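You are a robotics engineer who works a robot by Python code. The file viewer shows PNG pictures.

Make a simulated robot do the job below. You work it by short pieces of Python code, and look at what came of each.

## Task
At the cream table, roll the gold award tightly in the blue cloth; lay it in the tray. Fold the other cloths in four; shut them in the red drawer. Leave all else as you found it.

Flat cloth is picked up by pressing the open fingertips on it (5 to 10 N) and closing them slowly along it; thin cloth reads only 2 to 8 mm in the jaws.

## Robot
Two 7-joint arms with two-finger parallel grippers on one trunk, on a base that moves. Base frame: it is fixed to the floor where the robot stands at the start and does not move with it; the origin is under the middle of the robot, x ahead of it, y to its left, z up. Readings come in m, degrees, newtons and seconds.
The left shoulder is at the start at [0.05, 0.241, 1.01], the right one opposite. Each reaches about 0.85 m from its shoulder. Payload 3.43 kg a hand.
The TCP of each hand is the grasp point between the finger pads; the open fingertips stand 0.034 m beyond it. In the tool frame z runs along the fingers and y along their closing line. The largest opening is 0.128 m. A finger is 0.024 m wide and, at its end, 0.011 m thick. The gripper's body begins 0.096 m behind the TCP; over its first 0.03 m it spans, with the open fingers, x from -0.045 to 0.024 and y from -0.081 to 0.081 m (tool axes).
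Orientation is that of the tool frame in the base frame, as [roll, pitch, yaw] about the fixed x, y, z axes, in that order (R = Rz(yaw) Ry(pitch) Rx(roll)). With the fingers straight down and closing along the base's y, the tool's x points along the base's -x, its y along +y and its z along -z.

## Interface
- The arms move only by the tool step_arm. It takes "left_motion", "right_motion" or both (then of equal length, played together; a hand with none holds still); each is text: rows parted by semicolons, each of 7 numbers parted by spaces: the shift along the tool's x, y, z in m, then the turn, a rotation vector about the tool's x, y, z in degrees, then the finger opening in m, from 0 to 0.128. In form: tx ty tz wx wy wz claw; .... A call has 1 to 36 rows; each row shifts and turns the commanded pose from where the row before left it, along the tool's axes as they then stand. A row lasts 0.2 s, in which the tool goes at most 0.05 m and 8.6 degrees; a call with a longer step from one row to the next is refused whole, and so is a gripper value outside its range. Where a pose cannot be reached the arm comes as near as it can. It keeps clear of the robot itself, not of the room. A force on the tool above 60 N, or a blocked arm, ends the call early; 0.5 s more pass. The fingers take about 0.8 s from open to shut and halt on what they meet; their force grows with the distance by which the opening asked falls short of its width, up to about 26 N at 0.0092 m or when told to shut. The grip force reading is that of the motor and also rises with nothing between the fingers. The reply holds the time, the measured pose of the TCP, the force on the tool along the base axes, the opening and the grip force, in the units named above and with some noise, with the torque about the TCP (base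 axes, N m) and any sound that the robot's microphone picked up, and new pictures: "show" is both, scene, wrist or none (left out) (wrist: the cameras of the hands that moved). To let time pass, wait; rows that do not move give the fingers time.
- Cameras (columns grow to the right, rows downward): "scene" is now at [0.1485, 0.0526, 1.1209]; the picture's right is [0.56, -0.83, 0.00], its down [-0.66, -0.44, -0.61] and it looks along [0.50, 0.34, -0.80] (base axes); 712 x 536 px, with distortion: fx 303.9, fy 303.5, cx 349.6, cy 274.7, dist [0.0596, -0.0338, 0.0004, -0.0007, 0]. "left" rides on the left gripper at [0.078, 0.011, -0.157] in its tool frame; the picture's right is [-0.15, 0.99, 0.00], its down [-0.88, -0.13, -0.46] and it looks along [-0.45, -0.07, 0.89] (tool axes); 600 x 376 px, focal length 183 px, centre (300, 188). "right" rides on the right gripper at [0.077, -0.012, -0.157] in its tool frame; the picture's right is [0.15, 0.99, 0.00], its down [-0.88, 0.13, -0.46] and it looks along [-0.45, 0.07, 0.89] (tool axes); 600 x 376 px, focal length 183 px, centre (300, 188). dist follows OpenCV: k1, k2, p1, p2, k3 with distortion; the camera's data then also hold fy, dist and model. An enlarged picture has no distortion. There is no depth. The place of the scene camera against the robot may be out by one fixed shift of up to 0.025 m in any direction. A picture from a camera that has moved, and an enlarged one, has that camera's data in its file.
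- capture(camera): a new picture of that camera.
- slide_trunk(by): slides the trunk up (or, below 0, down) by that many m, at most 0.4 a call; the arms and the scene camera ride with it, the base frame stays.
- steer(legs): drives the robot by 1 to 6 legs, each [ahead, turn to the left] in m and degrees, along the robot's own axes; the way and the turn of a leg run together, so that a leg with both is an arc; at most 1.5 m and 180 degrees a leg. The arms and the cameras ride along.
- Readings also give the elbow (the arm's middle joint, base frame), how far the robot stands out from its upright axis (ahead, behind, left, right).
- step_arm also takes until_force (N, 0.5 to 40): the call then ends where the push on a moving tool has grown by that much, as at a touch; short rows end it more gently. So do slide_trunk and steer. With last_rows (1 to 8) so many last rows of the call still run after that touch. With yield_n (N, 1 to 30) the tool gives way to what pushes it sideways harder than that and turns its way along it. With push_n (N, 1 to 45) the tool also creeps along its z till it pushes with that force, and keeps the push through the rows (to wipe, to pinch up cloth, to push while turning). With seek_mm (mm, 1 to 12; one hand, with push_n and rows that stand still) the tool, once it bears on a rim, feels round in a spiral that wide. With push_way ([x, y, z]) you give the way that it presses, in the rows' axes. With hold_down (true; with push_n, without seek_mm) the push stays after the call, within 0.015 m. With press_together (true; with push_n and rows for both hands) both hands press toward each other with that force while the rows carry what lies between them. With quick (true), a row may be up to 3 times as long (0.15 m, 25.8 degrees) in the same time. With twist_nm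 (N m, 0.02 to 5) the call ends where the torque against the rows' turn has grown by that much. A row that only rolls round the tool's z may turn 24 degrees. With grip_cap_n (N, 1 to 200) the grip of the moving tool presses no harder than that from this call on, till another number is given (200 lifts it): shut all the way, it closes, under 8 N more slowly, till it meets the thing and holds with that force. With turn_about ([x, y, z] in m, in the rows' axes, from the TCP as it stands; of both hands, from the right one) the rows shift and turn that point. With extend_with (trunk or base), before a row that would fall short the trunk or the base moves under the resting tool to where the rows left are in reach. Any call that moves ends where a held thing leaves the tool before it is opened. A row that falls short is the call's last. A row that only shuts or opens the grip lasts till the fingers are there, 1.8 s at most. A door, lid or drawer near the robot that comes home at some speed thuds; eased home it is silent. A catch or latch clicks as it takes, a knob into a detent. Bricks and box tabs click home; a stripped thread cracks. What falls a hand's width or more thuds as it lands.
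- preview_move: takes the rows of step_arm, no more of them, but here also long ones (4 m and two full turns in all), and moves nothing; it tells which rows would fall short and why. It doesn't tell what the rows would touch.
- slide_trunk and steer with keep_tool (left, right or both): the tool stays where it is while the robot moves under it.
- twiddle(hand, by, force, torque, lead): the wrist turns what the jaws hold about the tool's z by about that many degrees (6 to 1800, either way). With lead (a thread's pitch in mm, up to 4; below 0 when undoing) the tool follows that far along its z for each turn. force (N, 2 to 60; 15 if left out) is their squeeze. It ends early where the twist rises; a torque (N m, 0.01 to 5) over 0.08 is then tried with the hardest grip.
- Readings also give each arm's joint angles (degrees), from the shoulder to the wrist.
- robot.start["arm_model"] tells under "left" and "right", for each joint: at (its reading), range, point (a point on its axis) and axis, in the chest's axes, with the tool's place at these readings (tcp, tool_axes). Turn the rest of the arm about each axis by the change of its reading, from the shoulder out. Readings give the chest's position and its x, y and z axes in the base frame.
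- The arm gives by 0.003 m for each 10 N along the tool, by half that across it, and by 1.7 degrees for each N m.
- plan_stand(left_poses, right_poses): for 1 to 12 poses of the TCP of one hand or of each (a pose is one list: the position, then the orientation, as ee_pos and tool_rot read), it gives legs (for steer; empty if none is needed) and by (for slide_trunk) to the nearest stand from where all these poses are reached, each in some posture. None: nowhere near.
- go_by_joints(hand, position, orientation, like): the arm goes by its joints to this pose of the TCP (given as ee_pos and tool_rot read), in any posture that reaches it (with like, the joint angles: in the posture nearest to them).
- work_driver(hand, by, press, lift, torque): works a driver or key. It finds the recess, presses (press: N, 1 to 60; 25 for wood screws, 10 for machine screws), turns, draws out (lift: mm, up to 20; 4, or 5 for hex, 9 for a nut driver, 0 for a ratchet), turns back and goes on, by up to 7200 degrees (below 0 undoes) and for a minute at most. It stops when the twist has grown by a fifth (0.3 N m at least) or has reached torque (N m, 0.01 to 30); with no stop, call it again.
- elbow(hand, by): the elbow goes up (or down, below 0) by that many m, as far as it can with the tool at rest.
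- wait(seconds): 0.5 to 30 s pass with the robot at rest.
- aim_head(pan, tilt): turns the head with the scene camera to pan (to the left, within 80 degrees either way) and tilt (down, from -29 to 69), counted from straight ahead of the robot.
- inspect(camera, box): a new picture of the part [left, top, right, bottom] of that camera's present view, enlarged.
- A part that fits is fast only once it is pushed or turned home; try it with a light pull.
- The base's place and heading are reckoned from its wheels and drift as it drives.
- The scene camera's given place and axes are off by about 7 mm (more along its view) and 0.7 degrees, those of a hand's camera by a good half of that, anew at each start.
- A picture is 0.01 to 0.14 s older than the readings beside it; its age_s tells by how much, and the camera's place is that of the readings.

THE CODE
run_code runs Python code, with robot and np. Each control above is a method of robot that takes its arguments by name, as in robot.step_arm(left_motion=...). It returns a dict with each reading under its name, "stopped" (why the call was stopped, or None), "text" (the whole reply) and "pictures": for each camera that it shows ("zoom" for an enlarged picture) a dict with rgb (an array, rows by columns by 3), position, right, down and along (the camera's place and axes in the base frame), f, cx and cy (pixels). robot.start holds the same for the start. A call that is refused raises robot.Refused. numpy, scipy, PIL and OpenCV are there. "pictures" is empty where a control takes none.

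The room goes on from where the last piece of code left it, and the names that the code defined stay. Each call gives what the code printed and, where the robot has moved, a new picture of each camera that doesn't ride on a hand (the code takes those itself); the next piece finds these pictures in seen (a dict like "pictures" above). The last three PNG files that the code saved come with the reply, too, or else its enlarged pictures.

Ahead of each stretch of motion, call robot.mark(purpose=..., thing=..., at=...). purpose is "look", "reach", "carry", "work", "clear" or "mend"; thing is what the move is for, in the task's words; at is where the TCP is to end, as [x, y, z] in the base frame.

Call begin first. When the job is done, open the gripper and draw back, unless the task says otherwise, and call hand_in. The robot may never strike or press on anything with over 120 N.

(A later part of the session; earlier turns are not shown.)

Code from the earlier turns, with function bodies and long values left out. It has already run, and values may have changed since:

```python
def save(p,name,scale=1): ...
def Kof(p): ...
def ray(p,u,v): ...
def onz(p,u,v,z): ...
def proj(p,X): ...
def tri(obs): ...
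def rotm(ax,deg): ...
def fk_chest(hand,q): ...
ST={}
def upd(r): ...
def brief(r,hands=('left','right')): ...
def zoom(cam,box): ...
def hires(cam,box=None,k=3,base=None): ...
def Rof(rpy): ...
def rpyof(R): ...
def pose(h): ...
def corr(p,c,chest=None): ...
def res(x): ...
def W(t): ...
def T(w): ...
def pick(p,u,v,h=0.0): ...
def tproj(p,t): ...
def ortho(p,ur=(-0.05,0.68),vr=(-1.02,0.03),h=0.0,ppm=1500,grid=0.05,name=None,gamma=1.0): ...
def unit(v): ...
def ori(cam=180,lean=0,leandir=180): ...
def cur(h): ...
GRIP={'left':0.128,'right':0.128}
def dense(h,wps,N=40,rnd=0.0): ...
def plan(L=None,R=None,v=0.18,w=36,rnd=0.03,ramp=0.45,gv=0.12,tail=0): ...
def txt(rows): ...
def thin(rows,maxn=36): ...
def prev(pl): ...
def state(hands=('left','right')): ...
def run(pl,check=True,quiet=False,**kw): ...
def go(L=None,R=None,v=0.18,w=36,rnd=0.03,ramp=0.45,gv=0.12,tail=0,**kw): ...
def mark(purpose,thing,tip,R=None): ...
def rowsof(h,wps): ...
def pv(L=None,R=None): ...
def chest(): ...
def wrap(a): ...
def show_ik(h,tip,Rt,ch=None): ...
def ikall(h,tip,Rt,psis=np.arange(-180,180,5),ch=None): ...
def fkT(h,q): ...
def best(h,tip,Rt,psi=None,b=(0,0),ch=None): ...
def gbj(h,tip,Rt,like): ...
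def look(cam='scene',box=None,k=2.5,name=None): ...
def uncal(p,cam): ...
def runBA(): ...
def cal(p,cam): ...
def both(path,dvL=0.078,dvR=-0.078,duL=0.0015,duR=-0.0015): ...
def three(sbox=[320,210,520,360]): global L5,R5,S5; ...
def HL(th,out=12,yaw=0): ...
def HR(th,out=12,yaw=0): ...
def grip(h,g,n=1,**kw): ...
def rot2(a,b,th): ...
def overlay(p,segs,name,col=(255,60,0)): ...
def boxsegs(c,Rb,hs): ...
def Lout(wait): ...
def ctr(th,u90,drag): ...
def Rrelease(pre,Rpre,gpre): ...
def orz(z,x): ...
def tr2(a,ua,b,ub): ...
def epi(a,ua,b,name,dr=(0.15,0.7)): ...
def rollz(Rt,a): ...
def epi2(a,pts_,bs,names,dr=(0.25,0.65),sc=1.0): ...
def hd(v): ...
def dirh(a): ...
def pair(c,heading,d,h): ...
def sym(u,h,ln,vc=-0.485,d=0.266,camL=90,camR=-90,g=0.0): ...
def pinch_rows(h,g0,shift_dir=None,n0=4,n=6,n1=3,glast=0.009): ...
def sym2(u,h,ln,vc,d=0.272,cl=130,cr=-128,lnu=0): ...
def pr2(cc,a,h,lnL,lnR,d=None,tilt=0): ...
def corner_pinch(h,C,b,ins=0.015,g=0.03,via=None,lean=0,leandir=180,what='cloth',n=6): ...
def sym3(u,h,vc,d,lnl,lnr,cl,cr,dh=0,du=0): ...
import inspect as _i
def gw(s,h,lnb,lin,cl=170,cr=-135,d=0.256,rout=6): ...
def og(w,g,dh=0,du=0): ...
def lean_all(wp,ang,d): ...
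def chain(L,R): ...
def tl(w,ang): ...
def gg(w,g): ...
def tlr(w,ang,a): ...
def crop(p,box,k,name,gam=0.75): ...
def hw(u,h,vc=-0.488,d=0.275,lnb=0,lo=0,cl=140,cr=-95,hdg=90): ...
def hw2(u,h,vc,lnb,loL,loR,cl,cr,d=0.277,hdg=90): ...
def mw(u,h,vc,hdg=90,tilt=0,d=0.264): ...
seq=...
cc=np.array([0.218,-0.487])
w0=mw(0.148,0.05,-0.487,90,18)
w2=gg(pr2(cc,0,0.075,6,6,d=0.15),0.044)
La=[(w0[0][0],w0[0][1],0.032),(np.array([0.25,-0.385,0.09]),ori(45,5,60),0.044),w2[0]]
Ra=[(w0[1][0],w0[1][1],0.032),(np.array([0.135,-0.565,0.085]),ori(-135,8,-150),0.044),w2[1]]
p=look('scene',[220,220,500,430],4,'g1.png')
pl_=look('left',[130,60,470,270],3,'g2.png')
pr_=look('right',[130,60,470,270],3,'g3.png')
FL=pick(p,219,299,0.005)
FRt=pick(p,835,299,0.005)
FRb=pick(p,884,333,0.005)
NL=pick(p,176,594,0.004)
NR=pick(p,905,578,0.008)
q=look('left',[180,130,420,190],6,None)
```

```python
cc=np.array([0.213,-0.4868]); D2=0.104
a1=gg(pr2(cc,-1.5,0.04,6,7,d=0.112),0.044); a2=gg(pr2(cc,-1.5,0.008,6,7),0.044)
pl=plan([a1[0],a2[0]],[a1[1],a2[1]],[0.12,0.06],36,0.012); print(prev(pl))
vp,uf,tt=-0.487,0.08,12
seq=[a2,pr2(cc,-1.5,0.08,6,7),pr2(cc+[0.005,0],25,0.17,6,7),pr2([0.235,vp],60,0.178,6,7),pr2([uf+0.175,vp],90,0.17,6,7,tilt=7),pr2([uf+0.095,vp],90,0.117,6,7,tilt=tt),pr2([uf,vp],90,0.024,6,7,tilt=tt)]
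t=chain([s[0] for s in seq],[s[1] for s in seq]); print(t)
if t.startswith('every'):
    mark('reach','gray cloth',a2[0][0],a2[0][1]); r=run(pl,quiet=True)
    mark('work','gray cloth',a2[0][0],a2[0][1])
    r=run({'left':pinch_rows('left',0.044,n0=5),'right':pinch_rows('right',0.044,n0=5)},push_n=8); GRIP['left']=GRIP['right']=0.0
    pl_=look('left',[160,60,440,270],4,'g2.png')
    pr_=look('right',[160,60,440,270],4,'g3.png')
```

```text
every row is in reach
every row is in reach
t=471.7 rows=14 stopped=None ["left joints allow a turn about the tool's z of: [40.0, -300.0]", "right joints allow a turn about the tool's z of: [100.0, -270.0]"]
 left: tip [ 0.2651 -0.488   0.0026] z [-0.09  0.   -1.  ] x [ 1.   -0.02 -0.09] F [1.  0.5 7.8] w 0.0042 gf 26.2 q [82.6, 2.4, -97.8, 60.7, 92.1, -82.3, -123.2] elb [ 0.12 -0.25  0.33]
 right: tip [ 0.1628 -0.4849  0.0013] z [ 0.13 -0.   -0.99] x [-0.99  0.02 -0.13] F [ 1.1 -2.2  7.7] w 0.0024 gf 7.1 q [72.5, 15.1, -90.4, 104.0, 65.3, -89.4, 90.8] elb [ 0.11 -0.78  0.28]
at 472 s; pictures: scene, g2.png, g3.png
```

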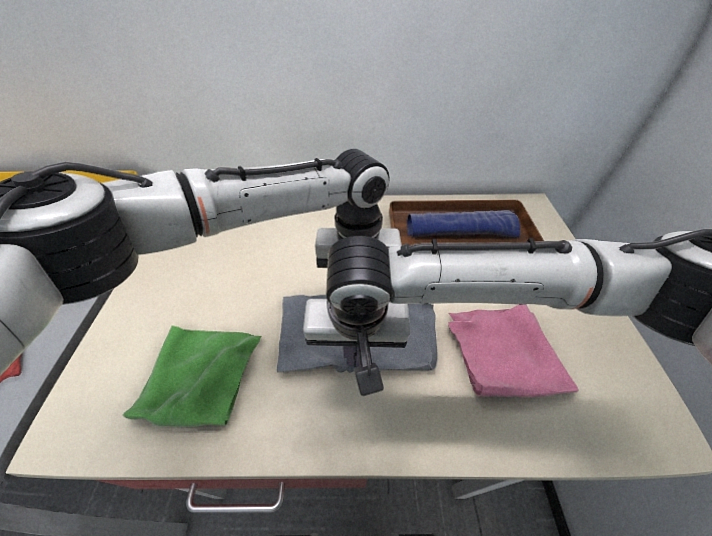

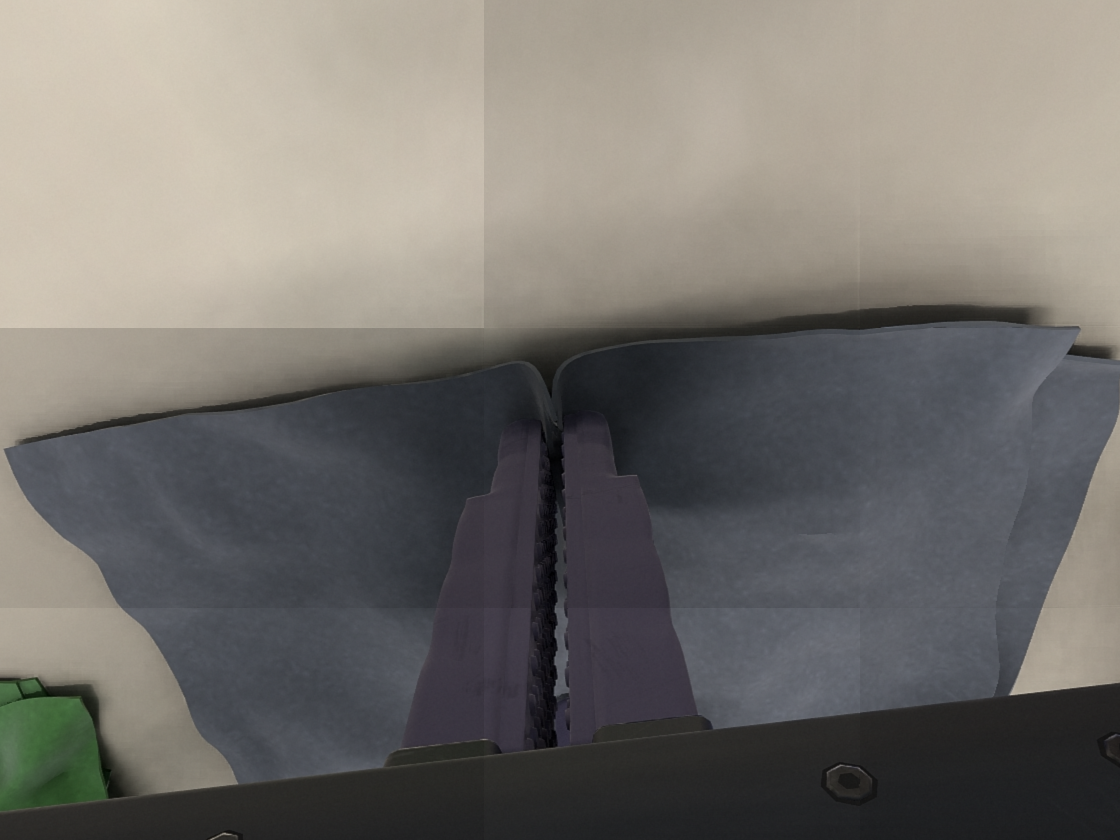

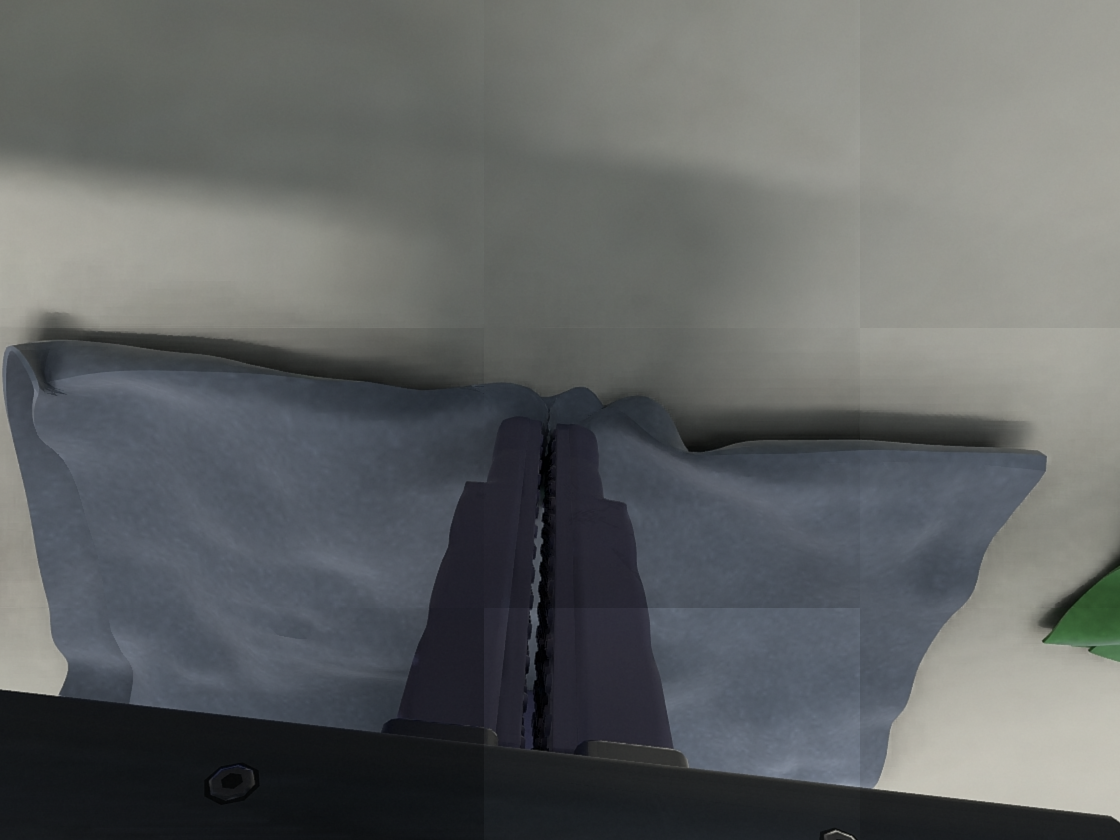

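```python
vp,uf,tt=-0.425,0.062,12
seq=[pr2(cc,-1.5,0.08,6,7),pr2(cc+[0.005,0.01],22,0.172,6,7),pr2([0.228,-0.45],58,0.182,6,7),pr2([uf+0.175,vp],90,0.175,6,7,tilt=7)]
seq2=[pr2([uf+0.15,vp],90,0.148,6,7,tilt=9),pr2([uf+0.095,vp],90,0.117,6,7,tilt=tt),pr2([uf+0.037,vp],90,0.07,6,7,tilt=tt),pr2([uf,vp],90,0.026,6,7,tilt=tt)]
print(chain([s[0] for s in seq+seq2],[s[1] for s in seq+seq2]))
mark('work','gray cloth',seq[-1][0][0],seq[-1][0][1])
r=go([s[0] for s in seq],[s[1] for s in seq],v=0.12,w=30)
p=look('scene',[200,170,450,400],4,'g1.png')
pl_=look('left',[200,60,420,240],4,'g2.png')
pr_=look('right',[200,60,420,240],4,'g3.png')
```

```text
every row is in reach
t=476.6 rows=22 stopped=None ["left joints allow a turn about the tool's z of: [140.0, -200.0]", "right joints allow a turn about the tool's z of: [190.0, -150.0]"]
 left: tip [ 0.2381 -0.373   0.1703] z [ 0.12 -0.1  -0.99] x [ 0.01  0.99 -0.1 ] F [ 1.2 -1.3  0.2] w 0.0042 gf 26.0 q [102.0, 35.5, -92.8, 102.8, 96.7, -83.8, -23.5] elb [ 0.07 -0.08  0.42]
 right: tip [ 0.2369 -0.4777  0.1706] z [ 0.12  0.12 -0.98] x [ 0.01 -0.99 -0.12] F [-2.7 -0.9  1.6] w 0.0024 gf 7.3 q [88.0, 16.3, -75.4, 93.5, 83.7, -95.5, -13.9] elb [ 0.12 -0.79  0.36]
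at 477 s; pictures: scene, g1.png, g2.png, g3.png
```

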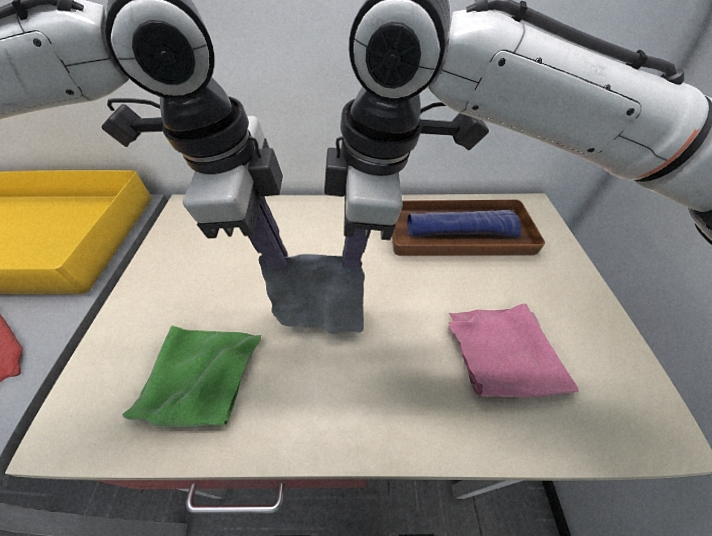

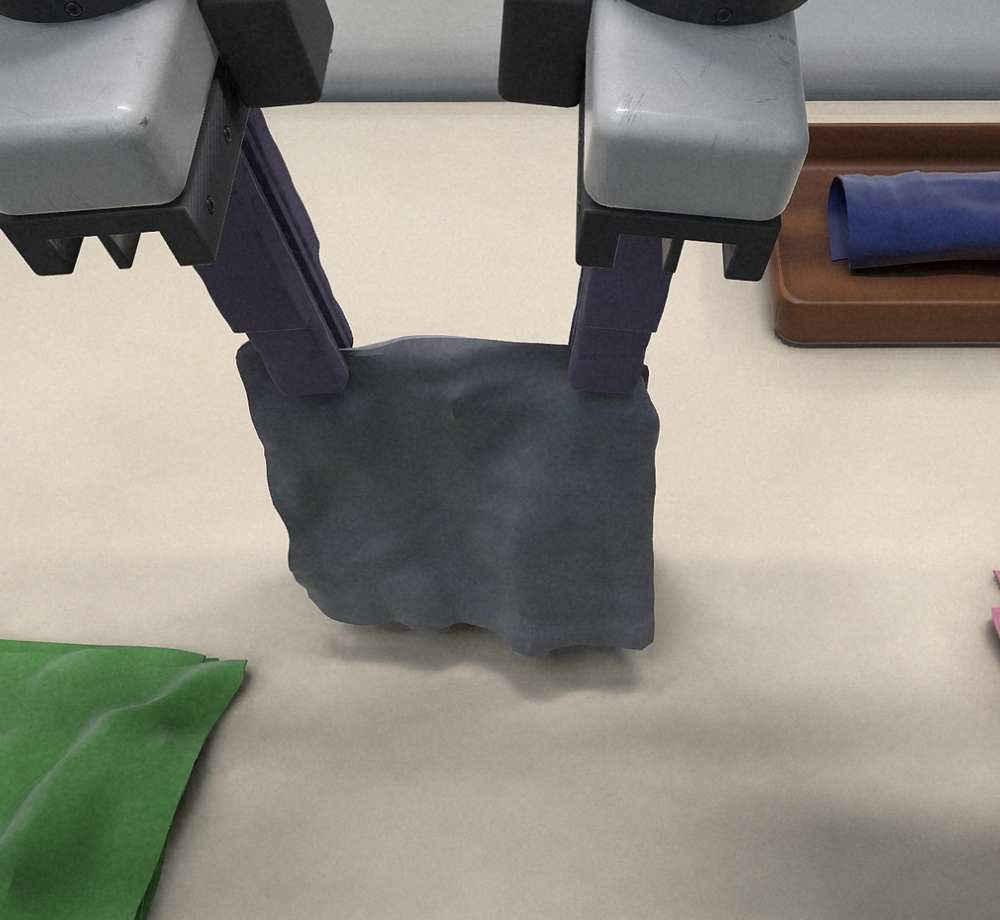

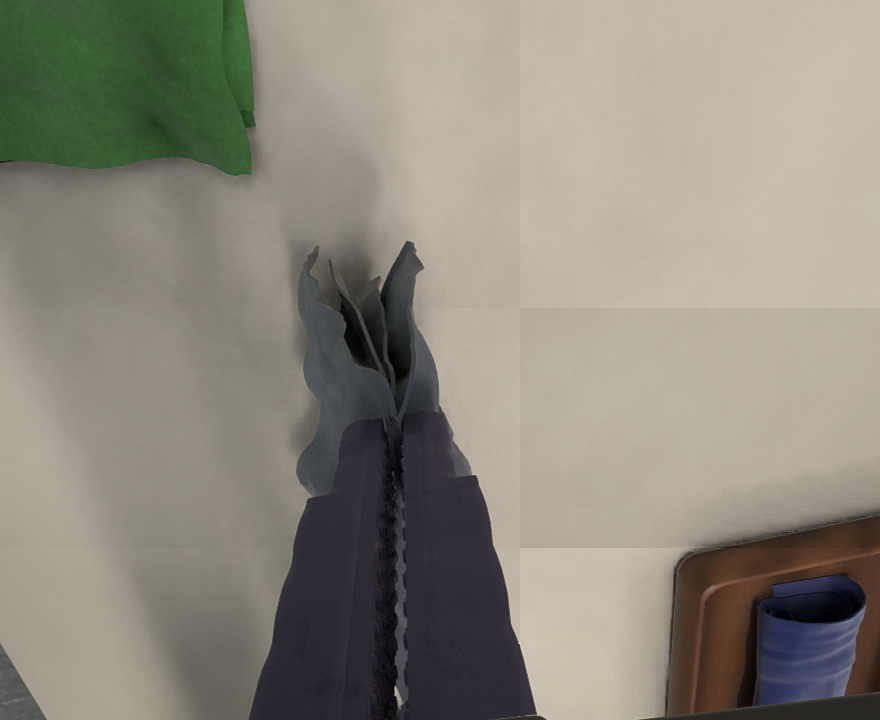

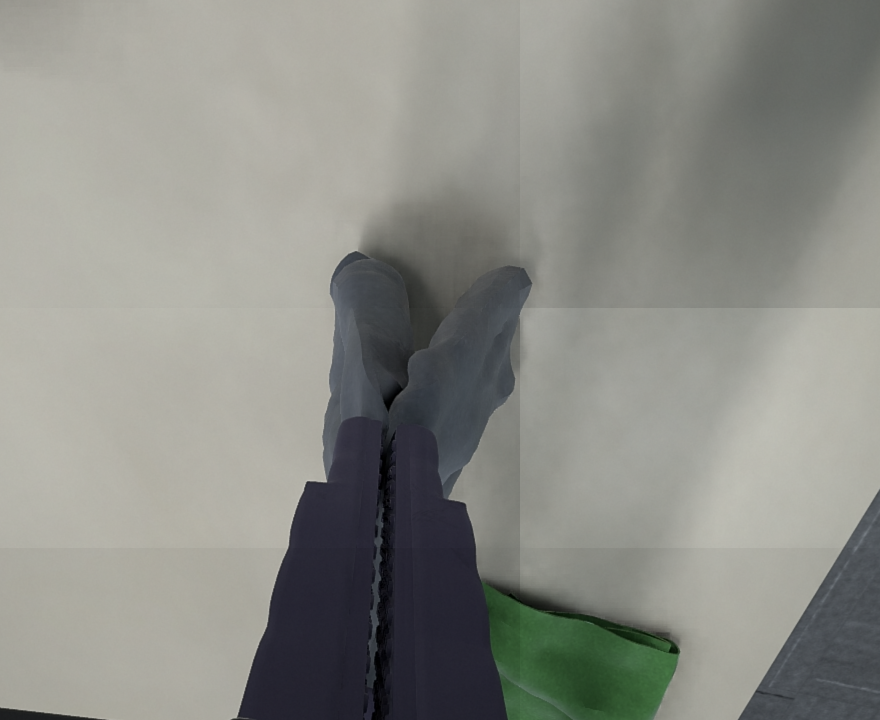

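```python
for t1 in (28,24,20):
    seq2=[pr2([uf+0.168,vp],90,0.150,6,7,tilt=t1),pr2([uf+0.125,vp],90,0.128,6,7,tilt=t1-4),pr2([uf+0.08,vp],90,0.103,6,7,tilt=t1-9),pr2([uf+0.033,vp],90,0.066,6,7,tilt=14),pr2([uf,vp],90,0.026,6,7,tilt=12)]
    t=chain([s[0] for s in seq2],[s[1] for s in seq2]); print(t1,t[:200])
    if t.startswith('every'): break
mark('carry','gray cloth',seq2[-1][0][0],seq2[-1][0][1])
r=go([s[0] for s in seq2[:2]],[s[1] for s in seq2[:2]],v=0.12,w=30)
pl_=look('left',[200,60,420,240],4,'g2.png')
pr_=look('right',[200,60,420,240],4,'g3.png')
```

```text
28 every row is in reach
t=479.1 rows=8 stopped=None ["left joints allow a turn about the tool's z of: [180.0, -190.0]", "right joints allow a turn about the tool's z of: [180.0, -190.0]"]
 left: tip [ 0.1865 -0.3727  0.1281] z [ 0.41 -0.11 -0.91] x [ 0.04  0.99 -0.1 ] F [ 2.8 -0.1  0.3] w 0.0038 gf 26.7 q [99.7, 42.5, -99.2, 132.7, 68.9, -77.2, 1.9] elb [ 0.05 -0.05  0.41]
 right: tip [ 0.1866 -0.477   0.1281] z [ 0.4   0.12 -0.91] x [ 0.05 -0.99 -0.11] F [ 0.2  1.  -2.1] w 0.0024 gf 7.8 q [84.7, 19.4, -84.4, 120.3, 62.9, -92.8, 7.4] elb [ 0.12 -0.81  0.34]
at 479 s; pictures: scene, g2.png, g3.png
```

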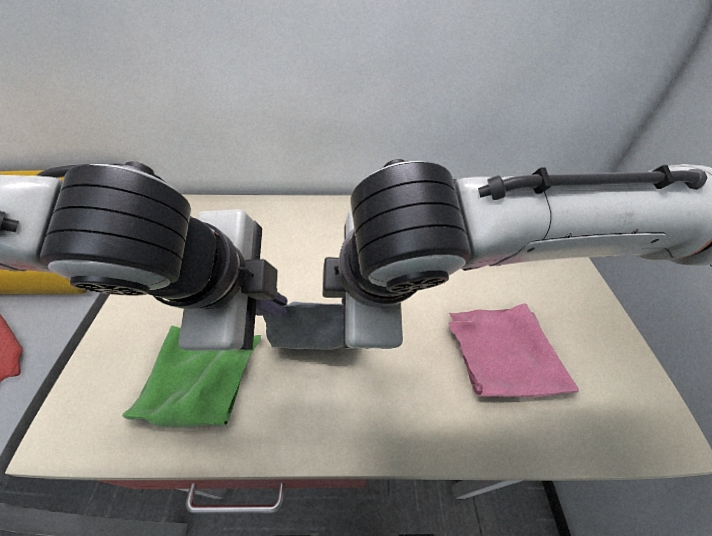

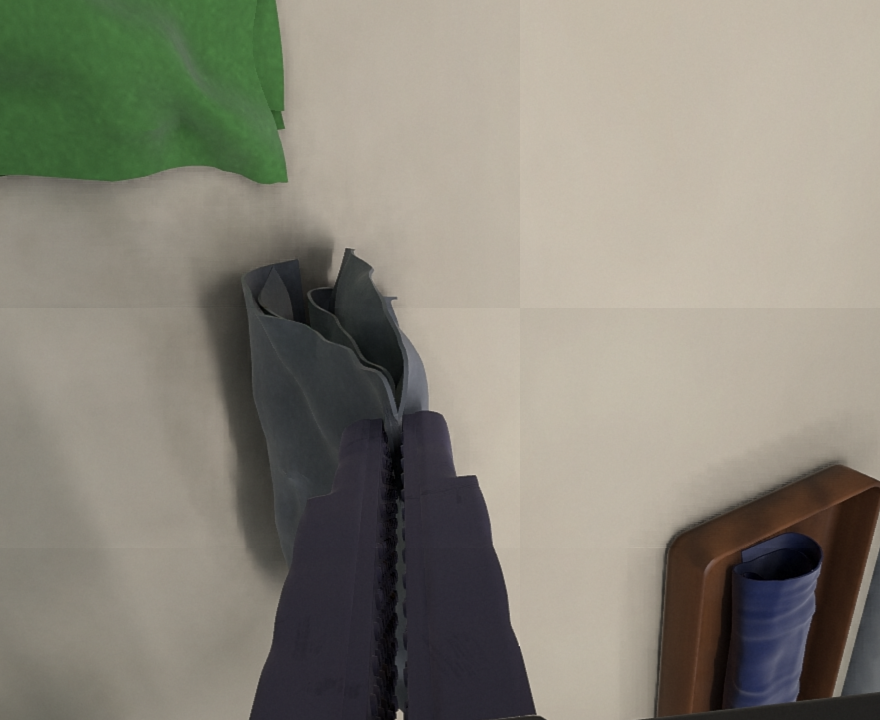

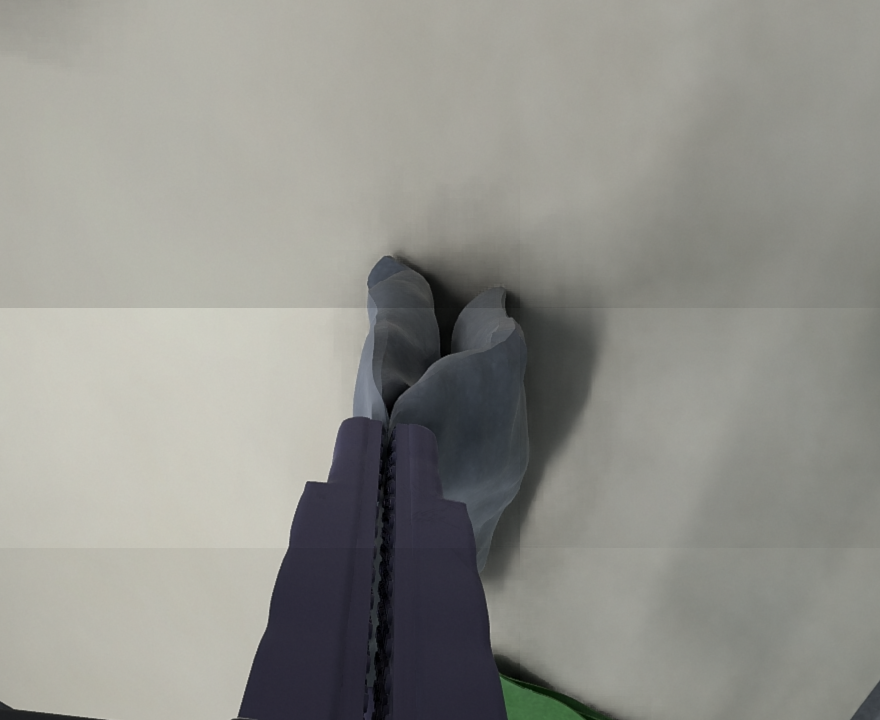

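```python
seq3=seq2[2:-1]+[pr2([uf-0.002,vp],90,0.026,6,7,tilt=12)]
r=go([s[0] for s in seq3],[s[1] for s in seq3],v=0.10,w=30,quiet=True)
pl_=look('left',[220,60,480,270],4,'g2.png')
pr_=look('right',[120,60,380,270],4,'g3.png')
```

```text
at 482 s; pictures: scene, g2.png, g3.png
```

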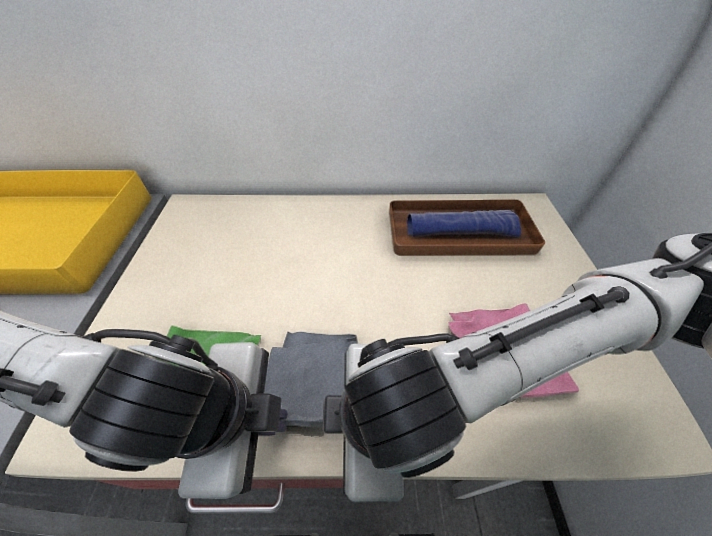

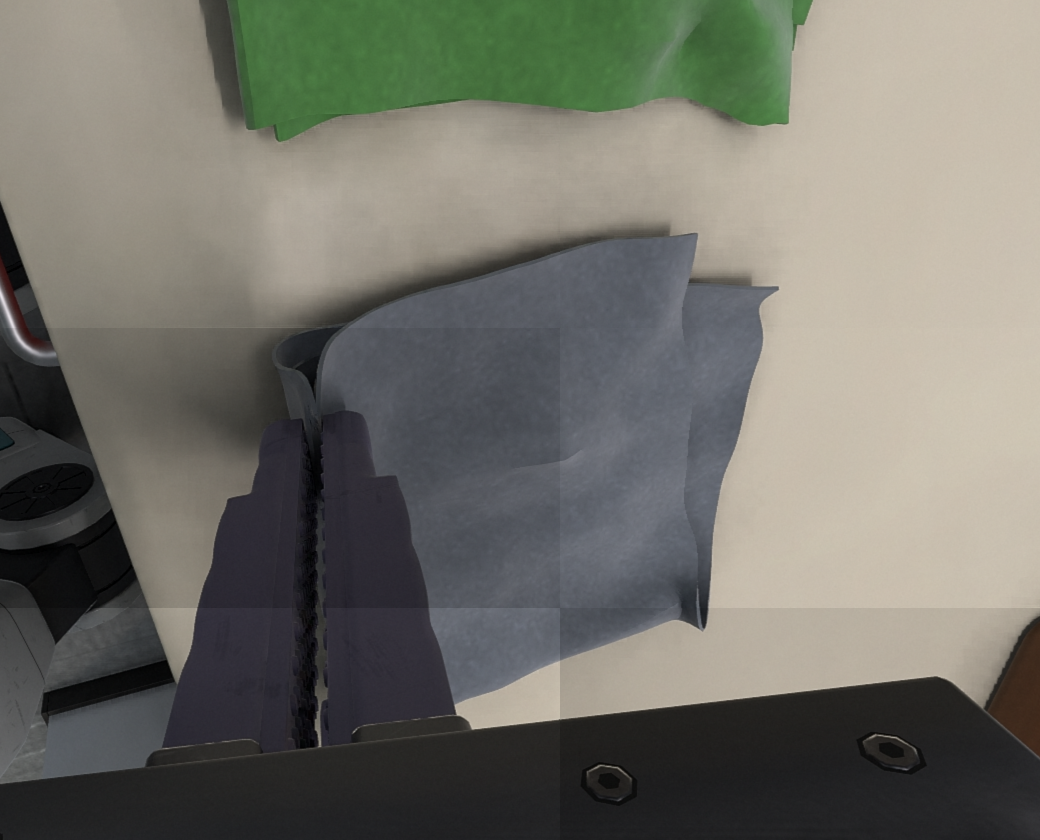

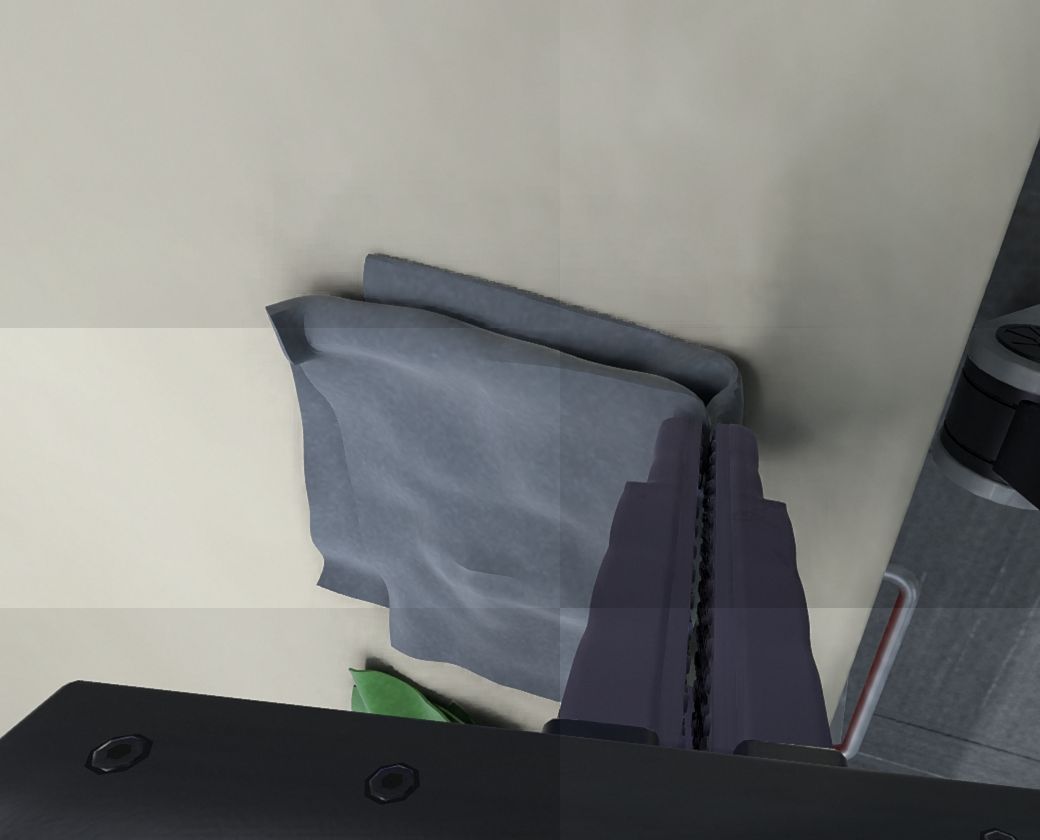

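```python
state(); print(r['text'][-900:])
HLp=look('left',[60,40,260,260],5,'g1.png'); HRp=look('right',[300,160,460,290],6,'g2.png')
print([k for k in ST.keys()])
```

```text
left: tip [ 0.0608 -0.3731  0.0262] z [ 0.2  -0.1  -0.97] x [ 0.02  0.99 -0.1 ] F [ 2.  -0.7  1.6] w 0.0038 gf 25.9 q [86.9, 40.0, -108.7, 142.9, 58.7, -77.1, 16.6] elb [ 0.06 -0.06  0.35]
 right: tip [ 0.0603 -0.477   0.0258] z [ 0.21  0.12 -0.97] x [ 0.03 -0.99 -0.12] F [ 1.  -0.8  0.5] w 0.0024 gf 7.5 q [72.5, 16.6, -94.6, 129.7, 56.9, -91.7, 22.2] elb [ 0.11 -0.79  0.28]
5.8, 101.3]
left_force: [2.1, -0.2, 1.6]
left_moment: [0.0, 0.41, 0.04]
left_width: 0.0038
left_finger_force: 25.9
left_joint angles: [86.9, 40.0, -108.7, 142.9, 58.7, -77.1, 16.6]
left_elbow: [0.447, 0.511, 1.13]
right_ee_pos: [0.5315, 0.0946, 0.8398]
right_tool_rot: [-167.6, 6.8, -75.9]
right_force: [1.2, -0.6, 0.5]
right_moment: [0.3, 0.17, 0.03]
right_width: 0.0024
right_finger_force: 7.5
right_joint angles: [72.5, 16.6, -94.6, 129.7, 56.9, -91.7, 22.2]
right_elbow: [0.651, -0.198, 1.058]
left joints allow a turn about the tool's z of: [220.0, -180.0]
right joints allow a turn about the tool's z of: [170.0, -220.0]
trunk travel left (down, up): [-0.322, 0.079]
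robot x, y, heading: [0.2517, 0.0283, 13.0]
stands out: [0.41, 0.28, 0.49, 0.37]
chest position: [0.2513, 0.0291, 1.1502]
chest axes: [[0.9744, 0.2249, 0.0], [-0.2249, 0.9744, 0.0], [0.0, 0.0, 1.0]]
head pan, tilt: [-0.1, 50.1]
['stopped', 'clock', 'left_ee_pos', 'left_tool_rot', 'left_force', 'left_moment', 'left_width', 'left_finger_force', 'left_joint angles', 'left_elbow', 'right_ee_pos', 'right_tool_rot', 'right_force', 'right_moment', 'right_width', 'right_finger_force', 'right_joint angles', 'right_elbow', 'trunk travel left (down, up)', 'robot x, y, heading', 'stands out', 'chest position', 'chest axes', 'head pan, tilt', 'arm_model', "right joints allow a turn about the tool's z of", 'left_mean force', 'right_mean force', 'stopped in row 6 (right hand)', "left joints allow a turn about the tool's z of"]
at 482 s; pictures: g1.png, g2.png
```

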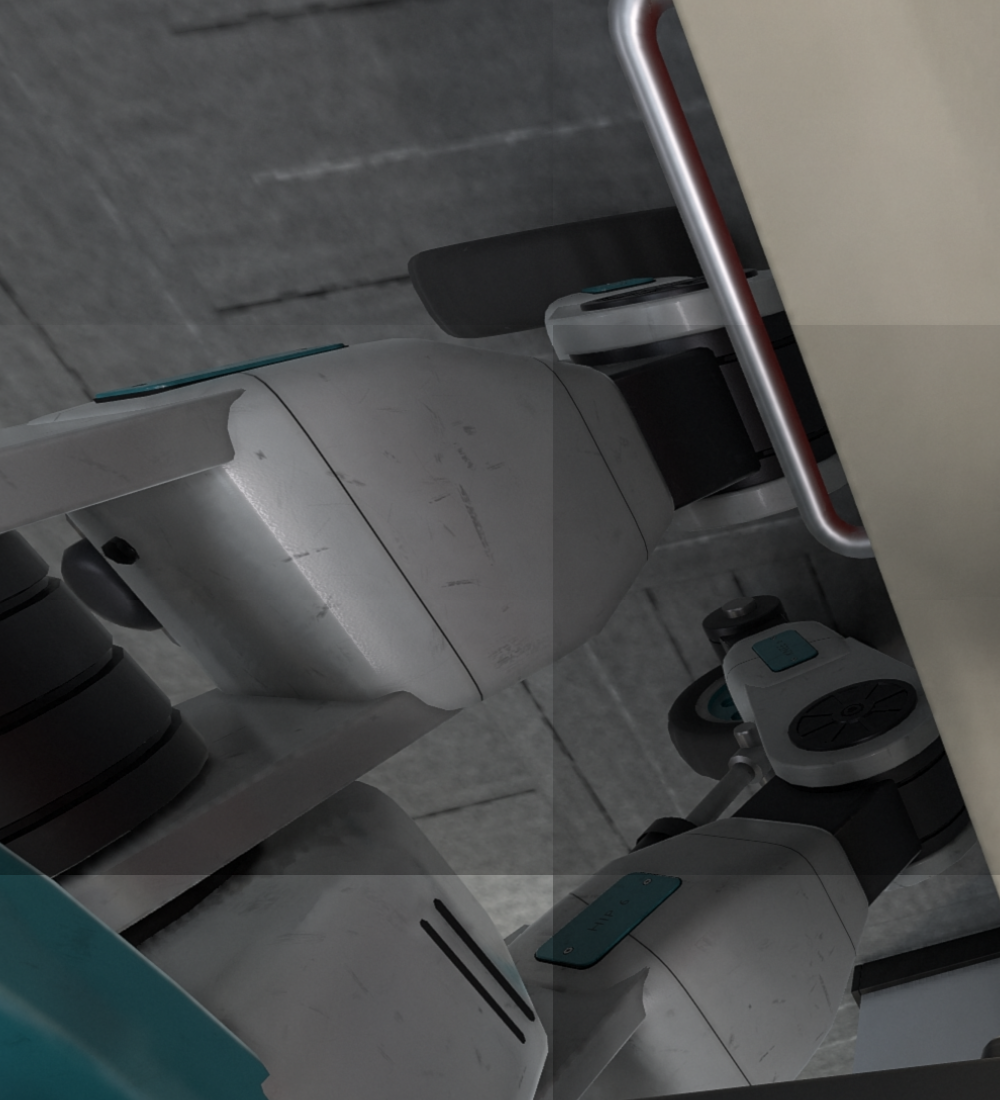

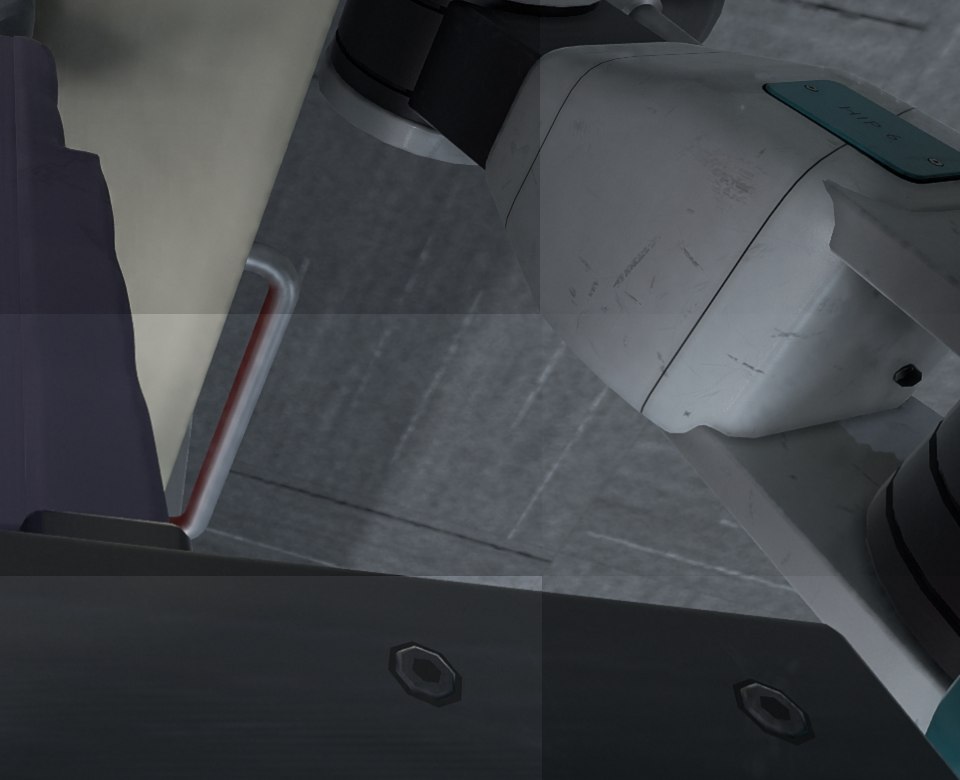

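```python
w=pr2([0.05,vp],90,0.022,6,7,tilt=9)
r=go([w[0]],[w[1]],v=0.06,w=20,quiet=True)
GRIP['left']=0.0038; GRIP['right']=0.0024
mark('clear','gray cloth',[0.13,-0.20,0.13],ori(120))
r=upd(robot.step_arm(left_motion='0 0 0 0 0 0 0.014; 0 0 0 0 0 0 0.028',right_motion='0 0 0 0 0 0 0.014; 0 0 0 0 0 0 0.028')); GRIP['left']=GRIP['right']=0.028
w=pr2([0.046,vp],90,0.065,6,7,tilt=6)
La=[(w[0][0],w[0][1],0.034),(np.array([0.13,-0.20,0.12]),ori(90,8,180),0.044)]
Ra=[(w[1][0],w[1][1],0.034),(np.array([0.13,-0.68,0.12]),ori(-90,4,180),0.044)]
r=go(La,Ra,v=[0.1,0.18],w=40)
S1=look('scene',[60,290,620,536],2.2,'g1.png')
S2=look('scene',[80,460,400,536],4,'g2.png')
```

```text
t=486.6 rows=11 stopped=None ["left joints allow a turn about the tool's z of: [140.0, -200.0]", "right joints allow a turn about the tool's z of: [180.0, -150.0]"]
 left: tip [ 0.1299 -0.1988  0.12  ] z [ 0.13 -0.   -0.99] x [-0.  1. -0.] F [ 0.4 -2.3 -1.7] w 0.043 gf 0.0 q [102.5, 72.6, -99.9, 132.2, 87.6, -84.9, -30.7] elb [-0.08  0.05  0.39]
 right: tip [ 0.1301 -0.6797  0.1202] z [ 0.07  0.   -1.  ] x [ 0. -1. -0.] F [-1.9  0.1  0.7] w 0.0423 gf 0.0 q [82.1, 53.8, -77.0, 128.9, 86.8, -96.9, -15.5] elb [ 0.02 -0.96  0.35]
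at 487 s; pictures: scene, g1.png, g2.png
```

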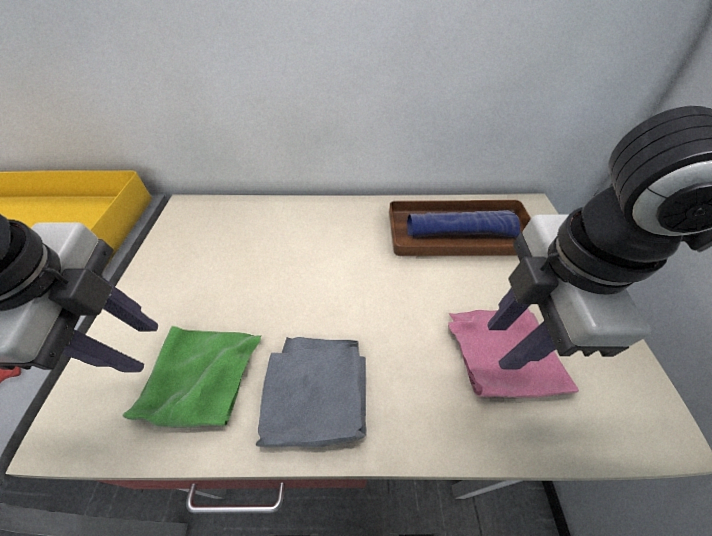

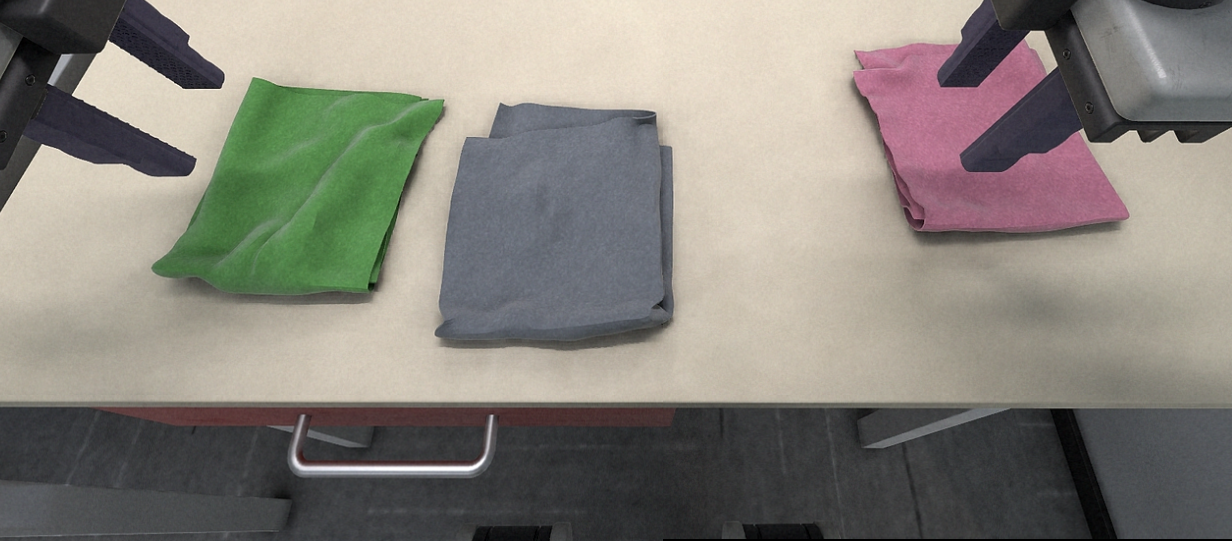

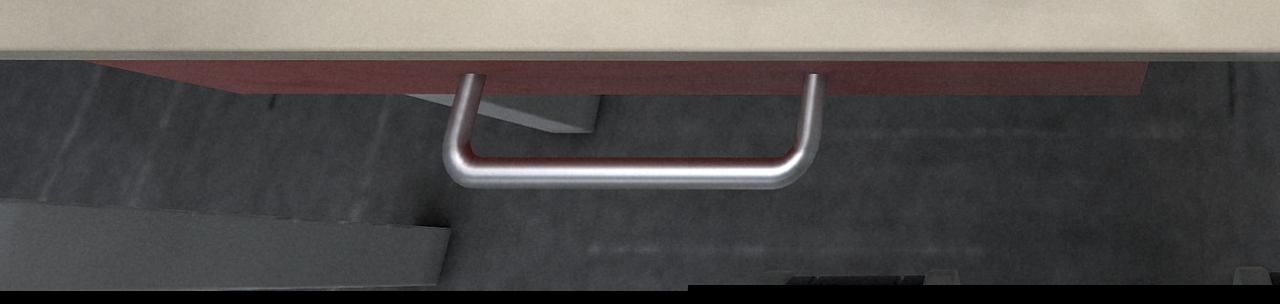

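```python
print('right bend',tr2(S2,(801,163),HLp,(830,536)),tr2(HLp,(830,536),HRp,(284,275)),tr2(S2,(801,163),HRp,(284,275)))
print('left bend',tr2(S2,(463,166),HLp,(634,14)))
def ray(p,x,y):
    a=pick(p,x,y,0.0); b=pick(p,x,y,-0.1); return a,(b-a)/0.1
def at_u(p,x,y,u):
    a,d=ray(p,x,y); s=(u-a[0])/d[0]; return (a+d*s).round(4)
for u in (0.0,0.003,0.006):
    print(u,'root',at_u(S2,474,74,u),at_u(S2,815,74,u),'bottom',at_u(S2,238,93,u),at_u(S2,1141,94,u),'top',at_u(S2,80,61,u),at_u(S2,1148,61,u))
print('edge',pick(S2,640,51,0))
print([pick(S2,640,y,h).round(4) for h in(-0.07,-0.09) for y in (157,173,189)])
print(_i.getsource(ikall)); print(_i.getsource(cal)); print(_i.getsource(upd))
```

```text
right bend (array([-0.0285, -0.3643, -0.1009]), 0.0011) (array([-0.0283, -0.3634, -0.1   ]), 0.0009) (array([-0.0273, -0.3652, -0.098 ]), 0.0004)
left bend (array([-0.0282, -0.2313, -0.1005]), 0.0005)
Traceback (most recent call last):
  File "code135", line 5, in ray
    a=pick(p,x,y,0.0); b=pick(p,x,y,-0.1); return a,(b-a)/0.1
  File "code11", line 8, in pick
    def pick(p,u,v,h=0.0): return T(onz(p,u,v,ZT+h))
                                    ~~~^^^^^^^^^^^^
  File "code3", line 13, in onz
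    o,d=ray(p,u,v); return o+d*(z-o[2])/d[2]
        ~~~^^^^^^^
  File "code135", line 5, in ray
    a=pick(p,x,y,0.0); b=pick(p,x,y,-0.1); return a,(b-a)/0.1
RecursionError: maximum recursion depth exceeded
at 487 s; pictures: none, as the robot has not moved
```

```python
import linecache
_s=''.join(linecache.getlines('code3')); exec(_s[_s.index('def ray('):_s.index('def onz(')])
def at_u(p,x,y,u):
    a=pick(p,x,y,0.0); d=pick(p,x,y,-0.1)-a; s=(u-a[0])/d[0]; return (a+d*s).round(4)
for u in (0.0,0.01,0.02,0.025):
    print(u,'root',at_u(S2,474,74,u),at_u(S2,815,74,u),'bottom',at_u(S2,238,93,u),at_u(S2,1141,94,u),'top',at_u(S2,80,61,u),at_u(S2,1148,61,u))
print('edge',pick(S2,640,51,0),at_u(S2,640,60,0.0))
print([pick(S2,640,y,-0.1).round(4) for y in (157,173,189)])
```

```text
0.0 root [ 0.     -0.2337 -0.0811] [ 0.     -0.37   -0.0814] bottom [ 0.     -0.1022 -0.1498] [ 0.     -0.5025 -0.1545] top [ 0.     -0.1015 -0.0411] [ 0.     -0.5012 -0.0419]
0.01 root [ 0.01   -0.1925 -0.1791] [ 0.01   -0.3517 -0.1794] bottom [ 0.01   -0.0388 -0.2594] [ 0.01   -0.5066 -0.2648] top [ 0.01   -0.0379 -0.1322] [ 0.01   -0.5051 -0.1333]
0.02 root [ 0.02   -0.1512 -0.2771] [ 0.02   -0.3334 -0.2774] bottom [ 0.02    0.0247 -0.3689] [ 0.02   -0.5107 -0.3751] top [ 0.02    0.0257 -0.2234] [ 0.02   -0.509  -0.2246]
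0.025 root [ 0.025  -0.1306 -0.326 ] [ 0.025  -0.3243 -0.3264] bottom [ 0.025   0.0565 -0.4237] [ 0.025  -0.5128 -0.4303] top [ 0.025   0.0575 -0.269 ] [ 0.025  -0.511  -0.2703]
edge [-0.0016 -0.3235  0.    ] [ 0.     -0.3121 -0.0387]
[array([-0.0256, -0.3007, -0.1   ]), array([-0.0307, -0.3019, -0.1   ]), array([-0.0357, -0.303 , -0.1   ])]
at 487 s; pictures: none, as the robot has not moved
```

```python
def hori(cam,th,side):   # lean toward the robot by th, then to the left by side (about the closing line)
    R_=ori(cam,side,90); return rotm(dirh(90),-th)@R_
BAR=np.array([-0.030,-0.298,-0.100])
for B in (0.25,0.28):
  for th,side in((22,0),(22,15),(22,28),(35,25)):
    Rh=hori(90,th,side); tp=BAR+0.016*Rh[:,2]+[B,0,0]
    L=[(tp-0.08*Rh[:,2],Rh,0.02),(tp,Rh,0.02)]+[(tp+[-s,0,0],Rh,0.01) for s in (0.1,0.18,0.2,0.22,0.24,0.26,0.28)]
    print(B,th,side,chain(L,None)[:150])
```

```text
0.25 22 0 left hand would fall short: row 7, 8, 9 (row 7: the arm would meet the robot's body; short by 0.011 m and 0.0 degrees; no clear posture reaches the la
0.25 22 15 every row is in reach
0.25 22 28 every row is in reach
0.25 35 25 every row is in reach
0.28 22 0 left hand would fall short: row 9 (row 9: the arm would meet the robot's body; short by 0.021 m and 0.0 degrees; no clear posture reaches the last pos
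0.28 22 15 every row is in reach
0.28 22 28 every row is in reach
0.28 35 25 every row is in reach
at 487 s; pictures: scene
```

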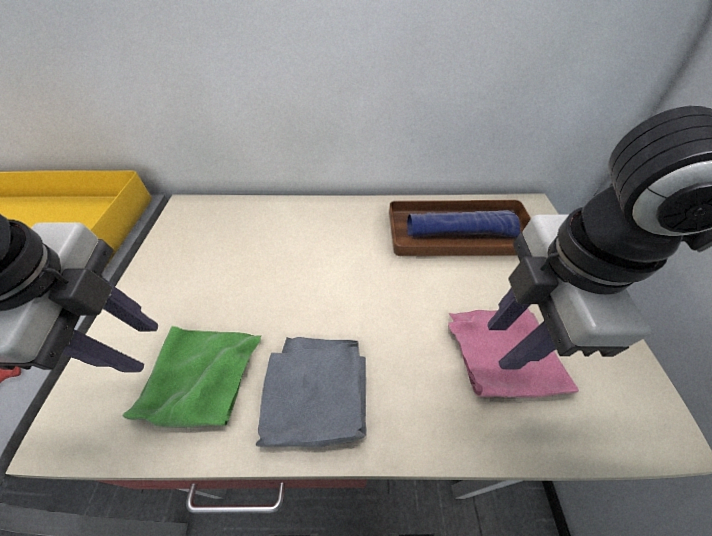

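```python
a=look('left',[0,20,260,300],3.5,'g1.png'); b=look('right',[340,20,600,300],3.5,'g2.png')
print(T(a['position']),T(b['position']))
```

```text
[ 0.1174 -0.1202  0.3049] [ 0.128  -0.7593  0.3093]
at 487 s; pictures: g1.png, g2.png
```

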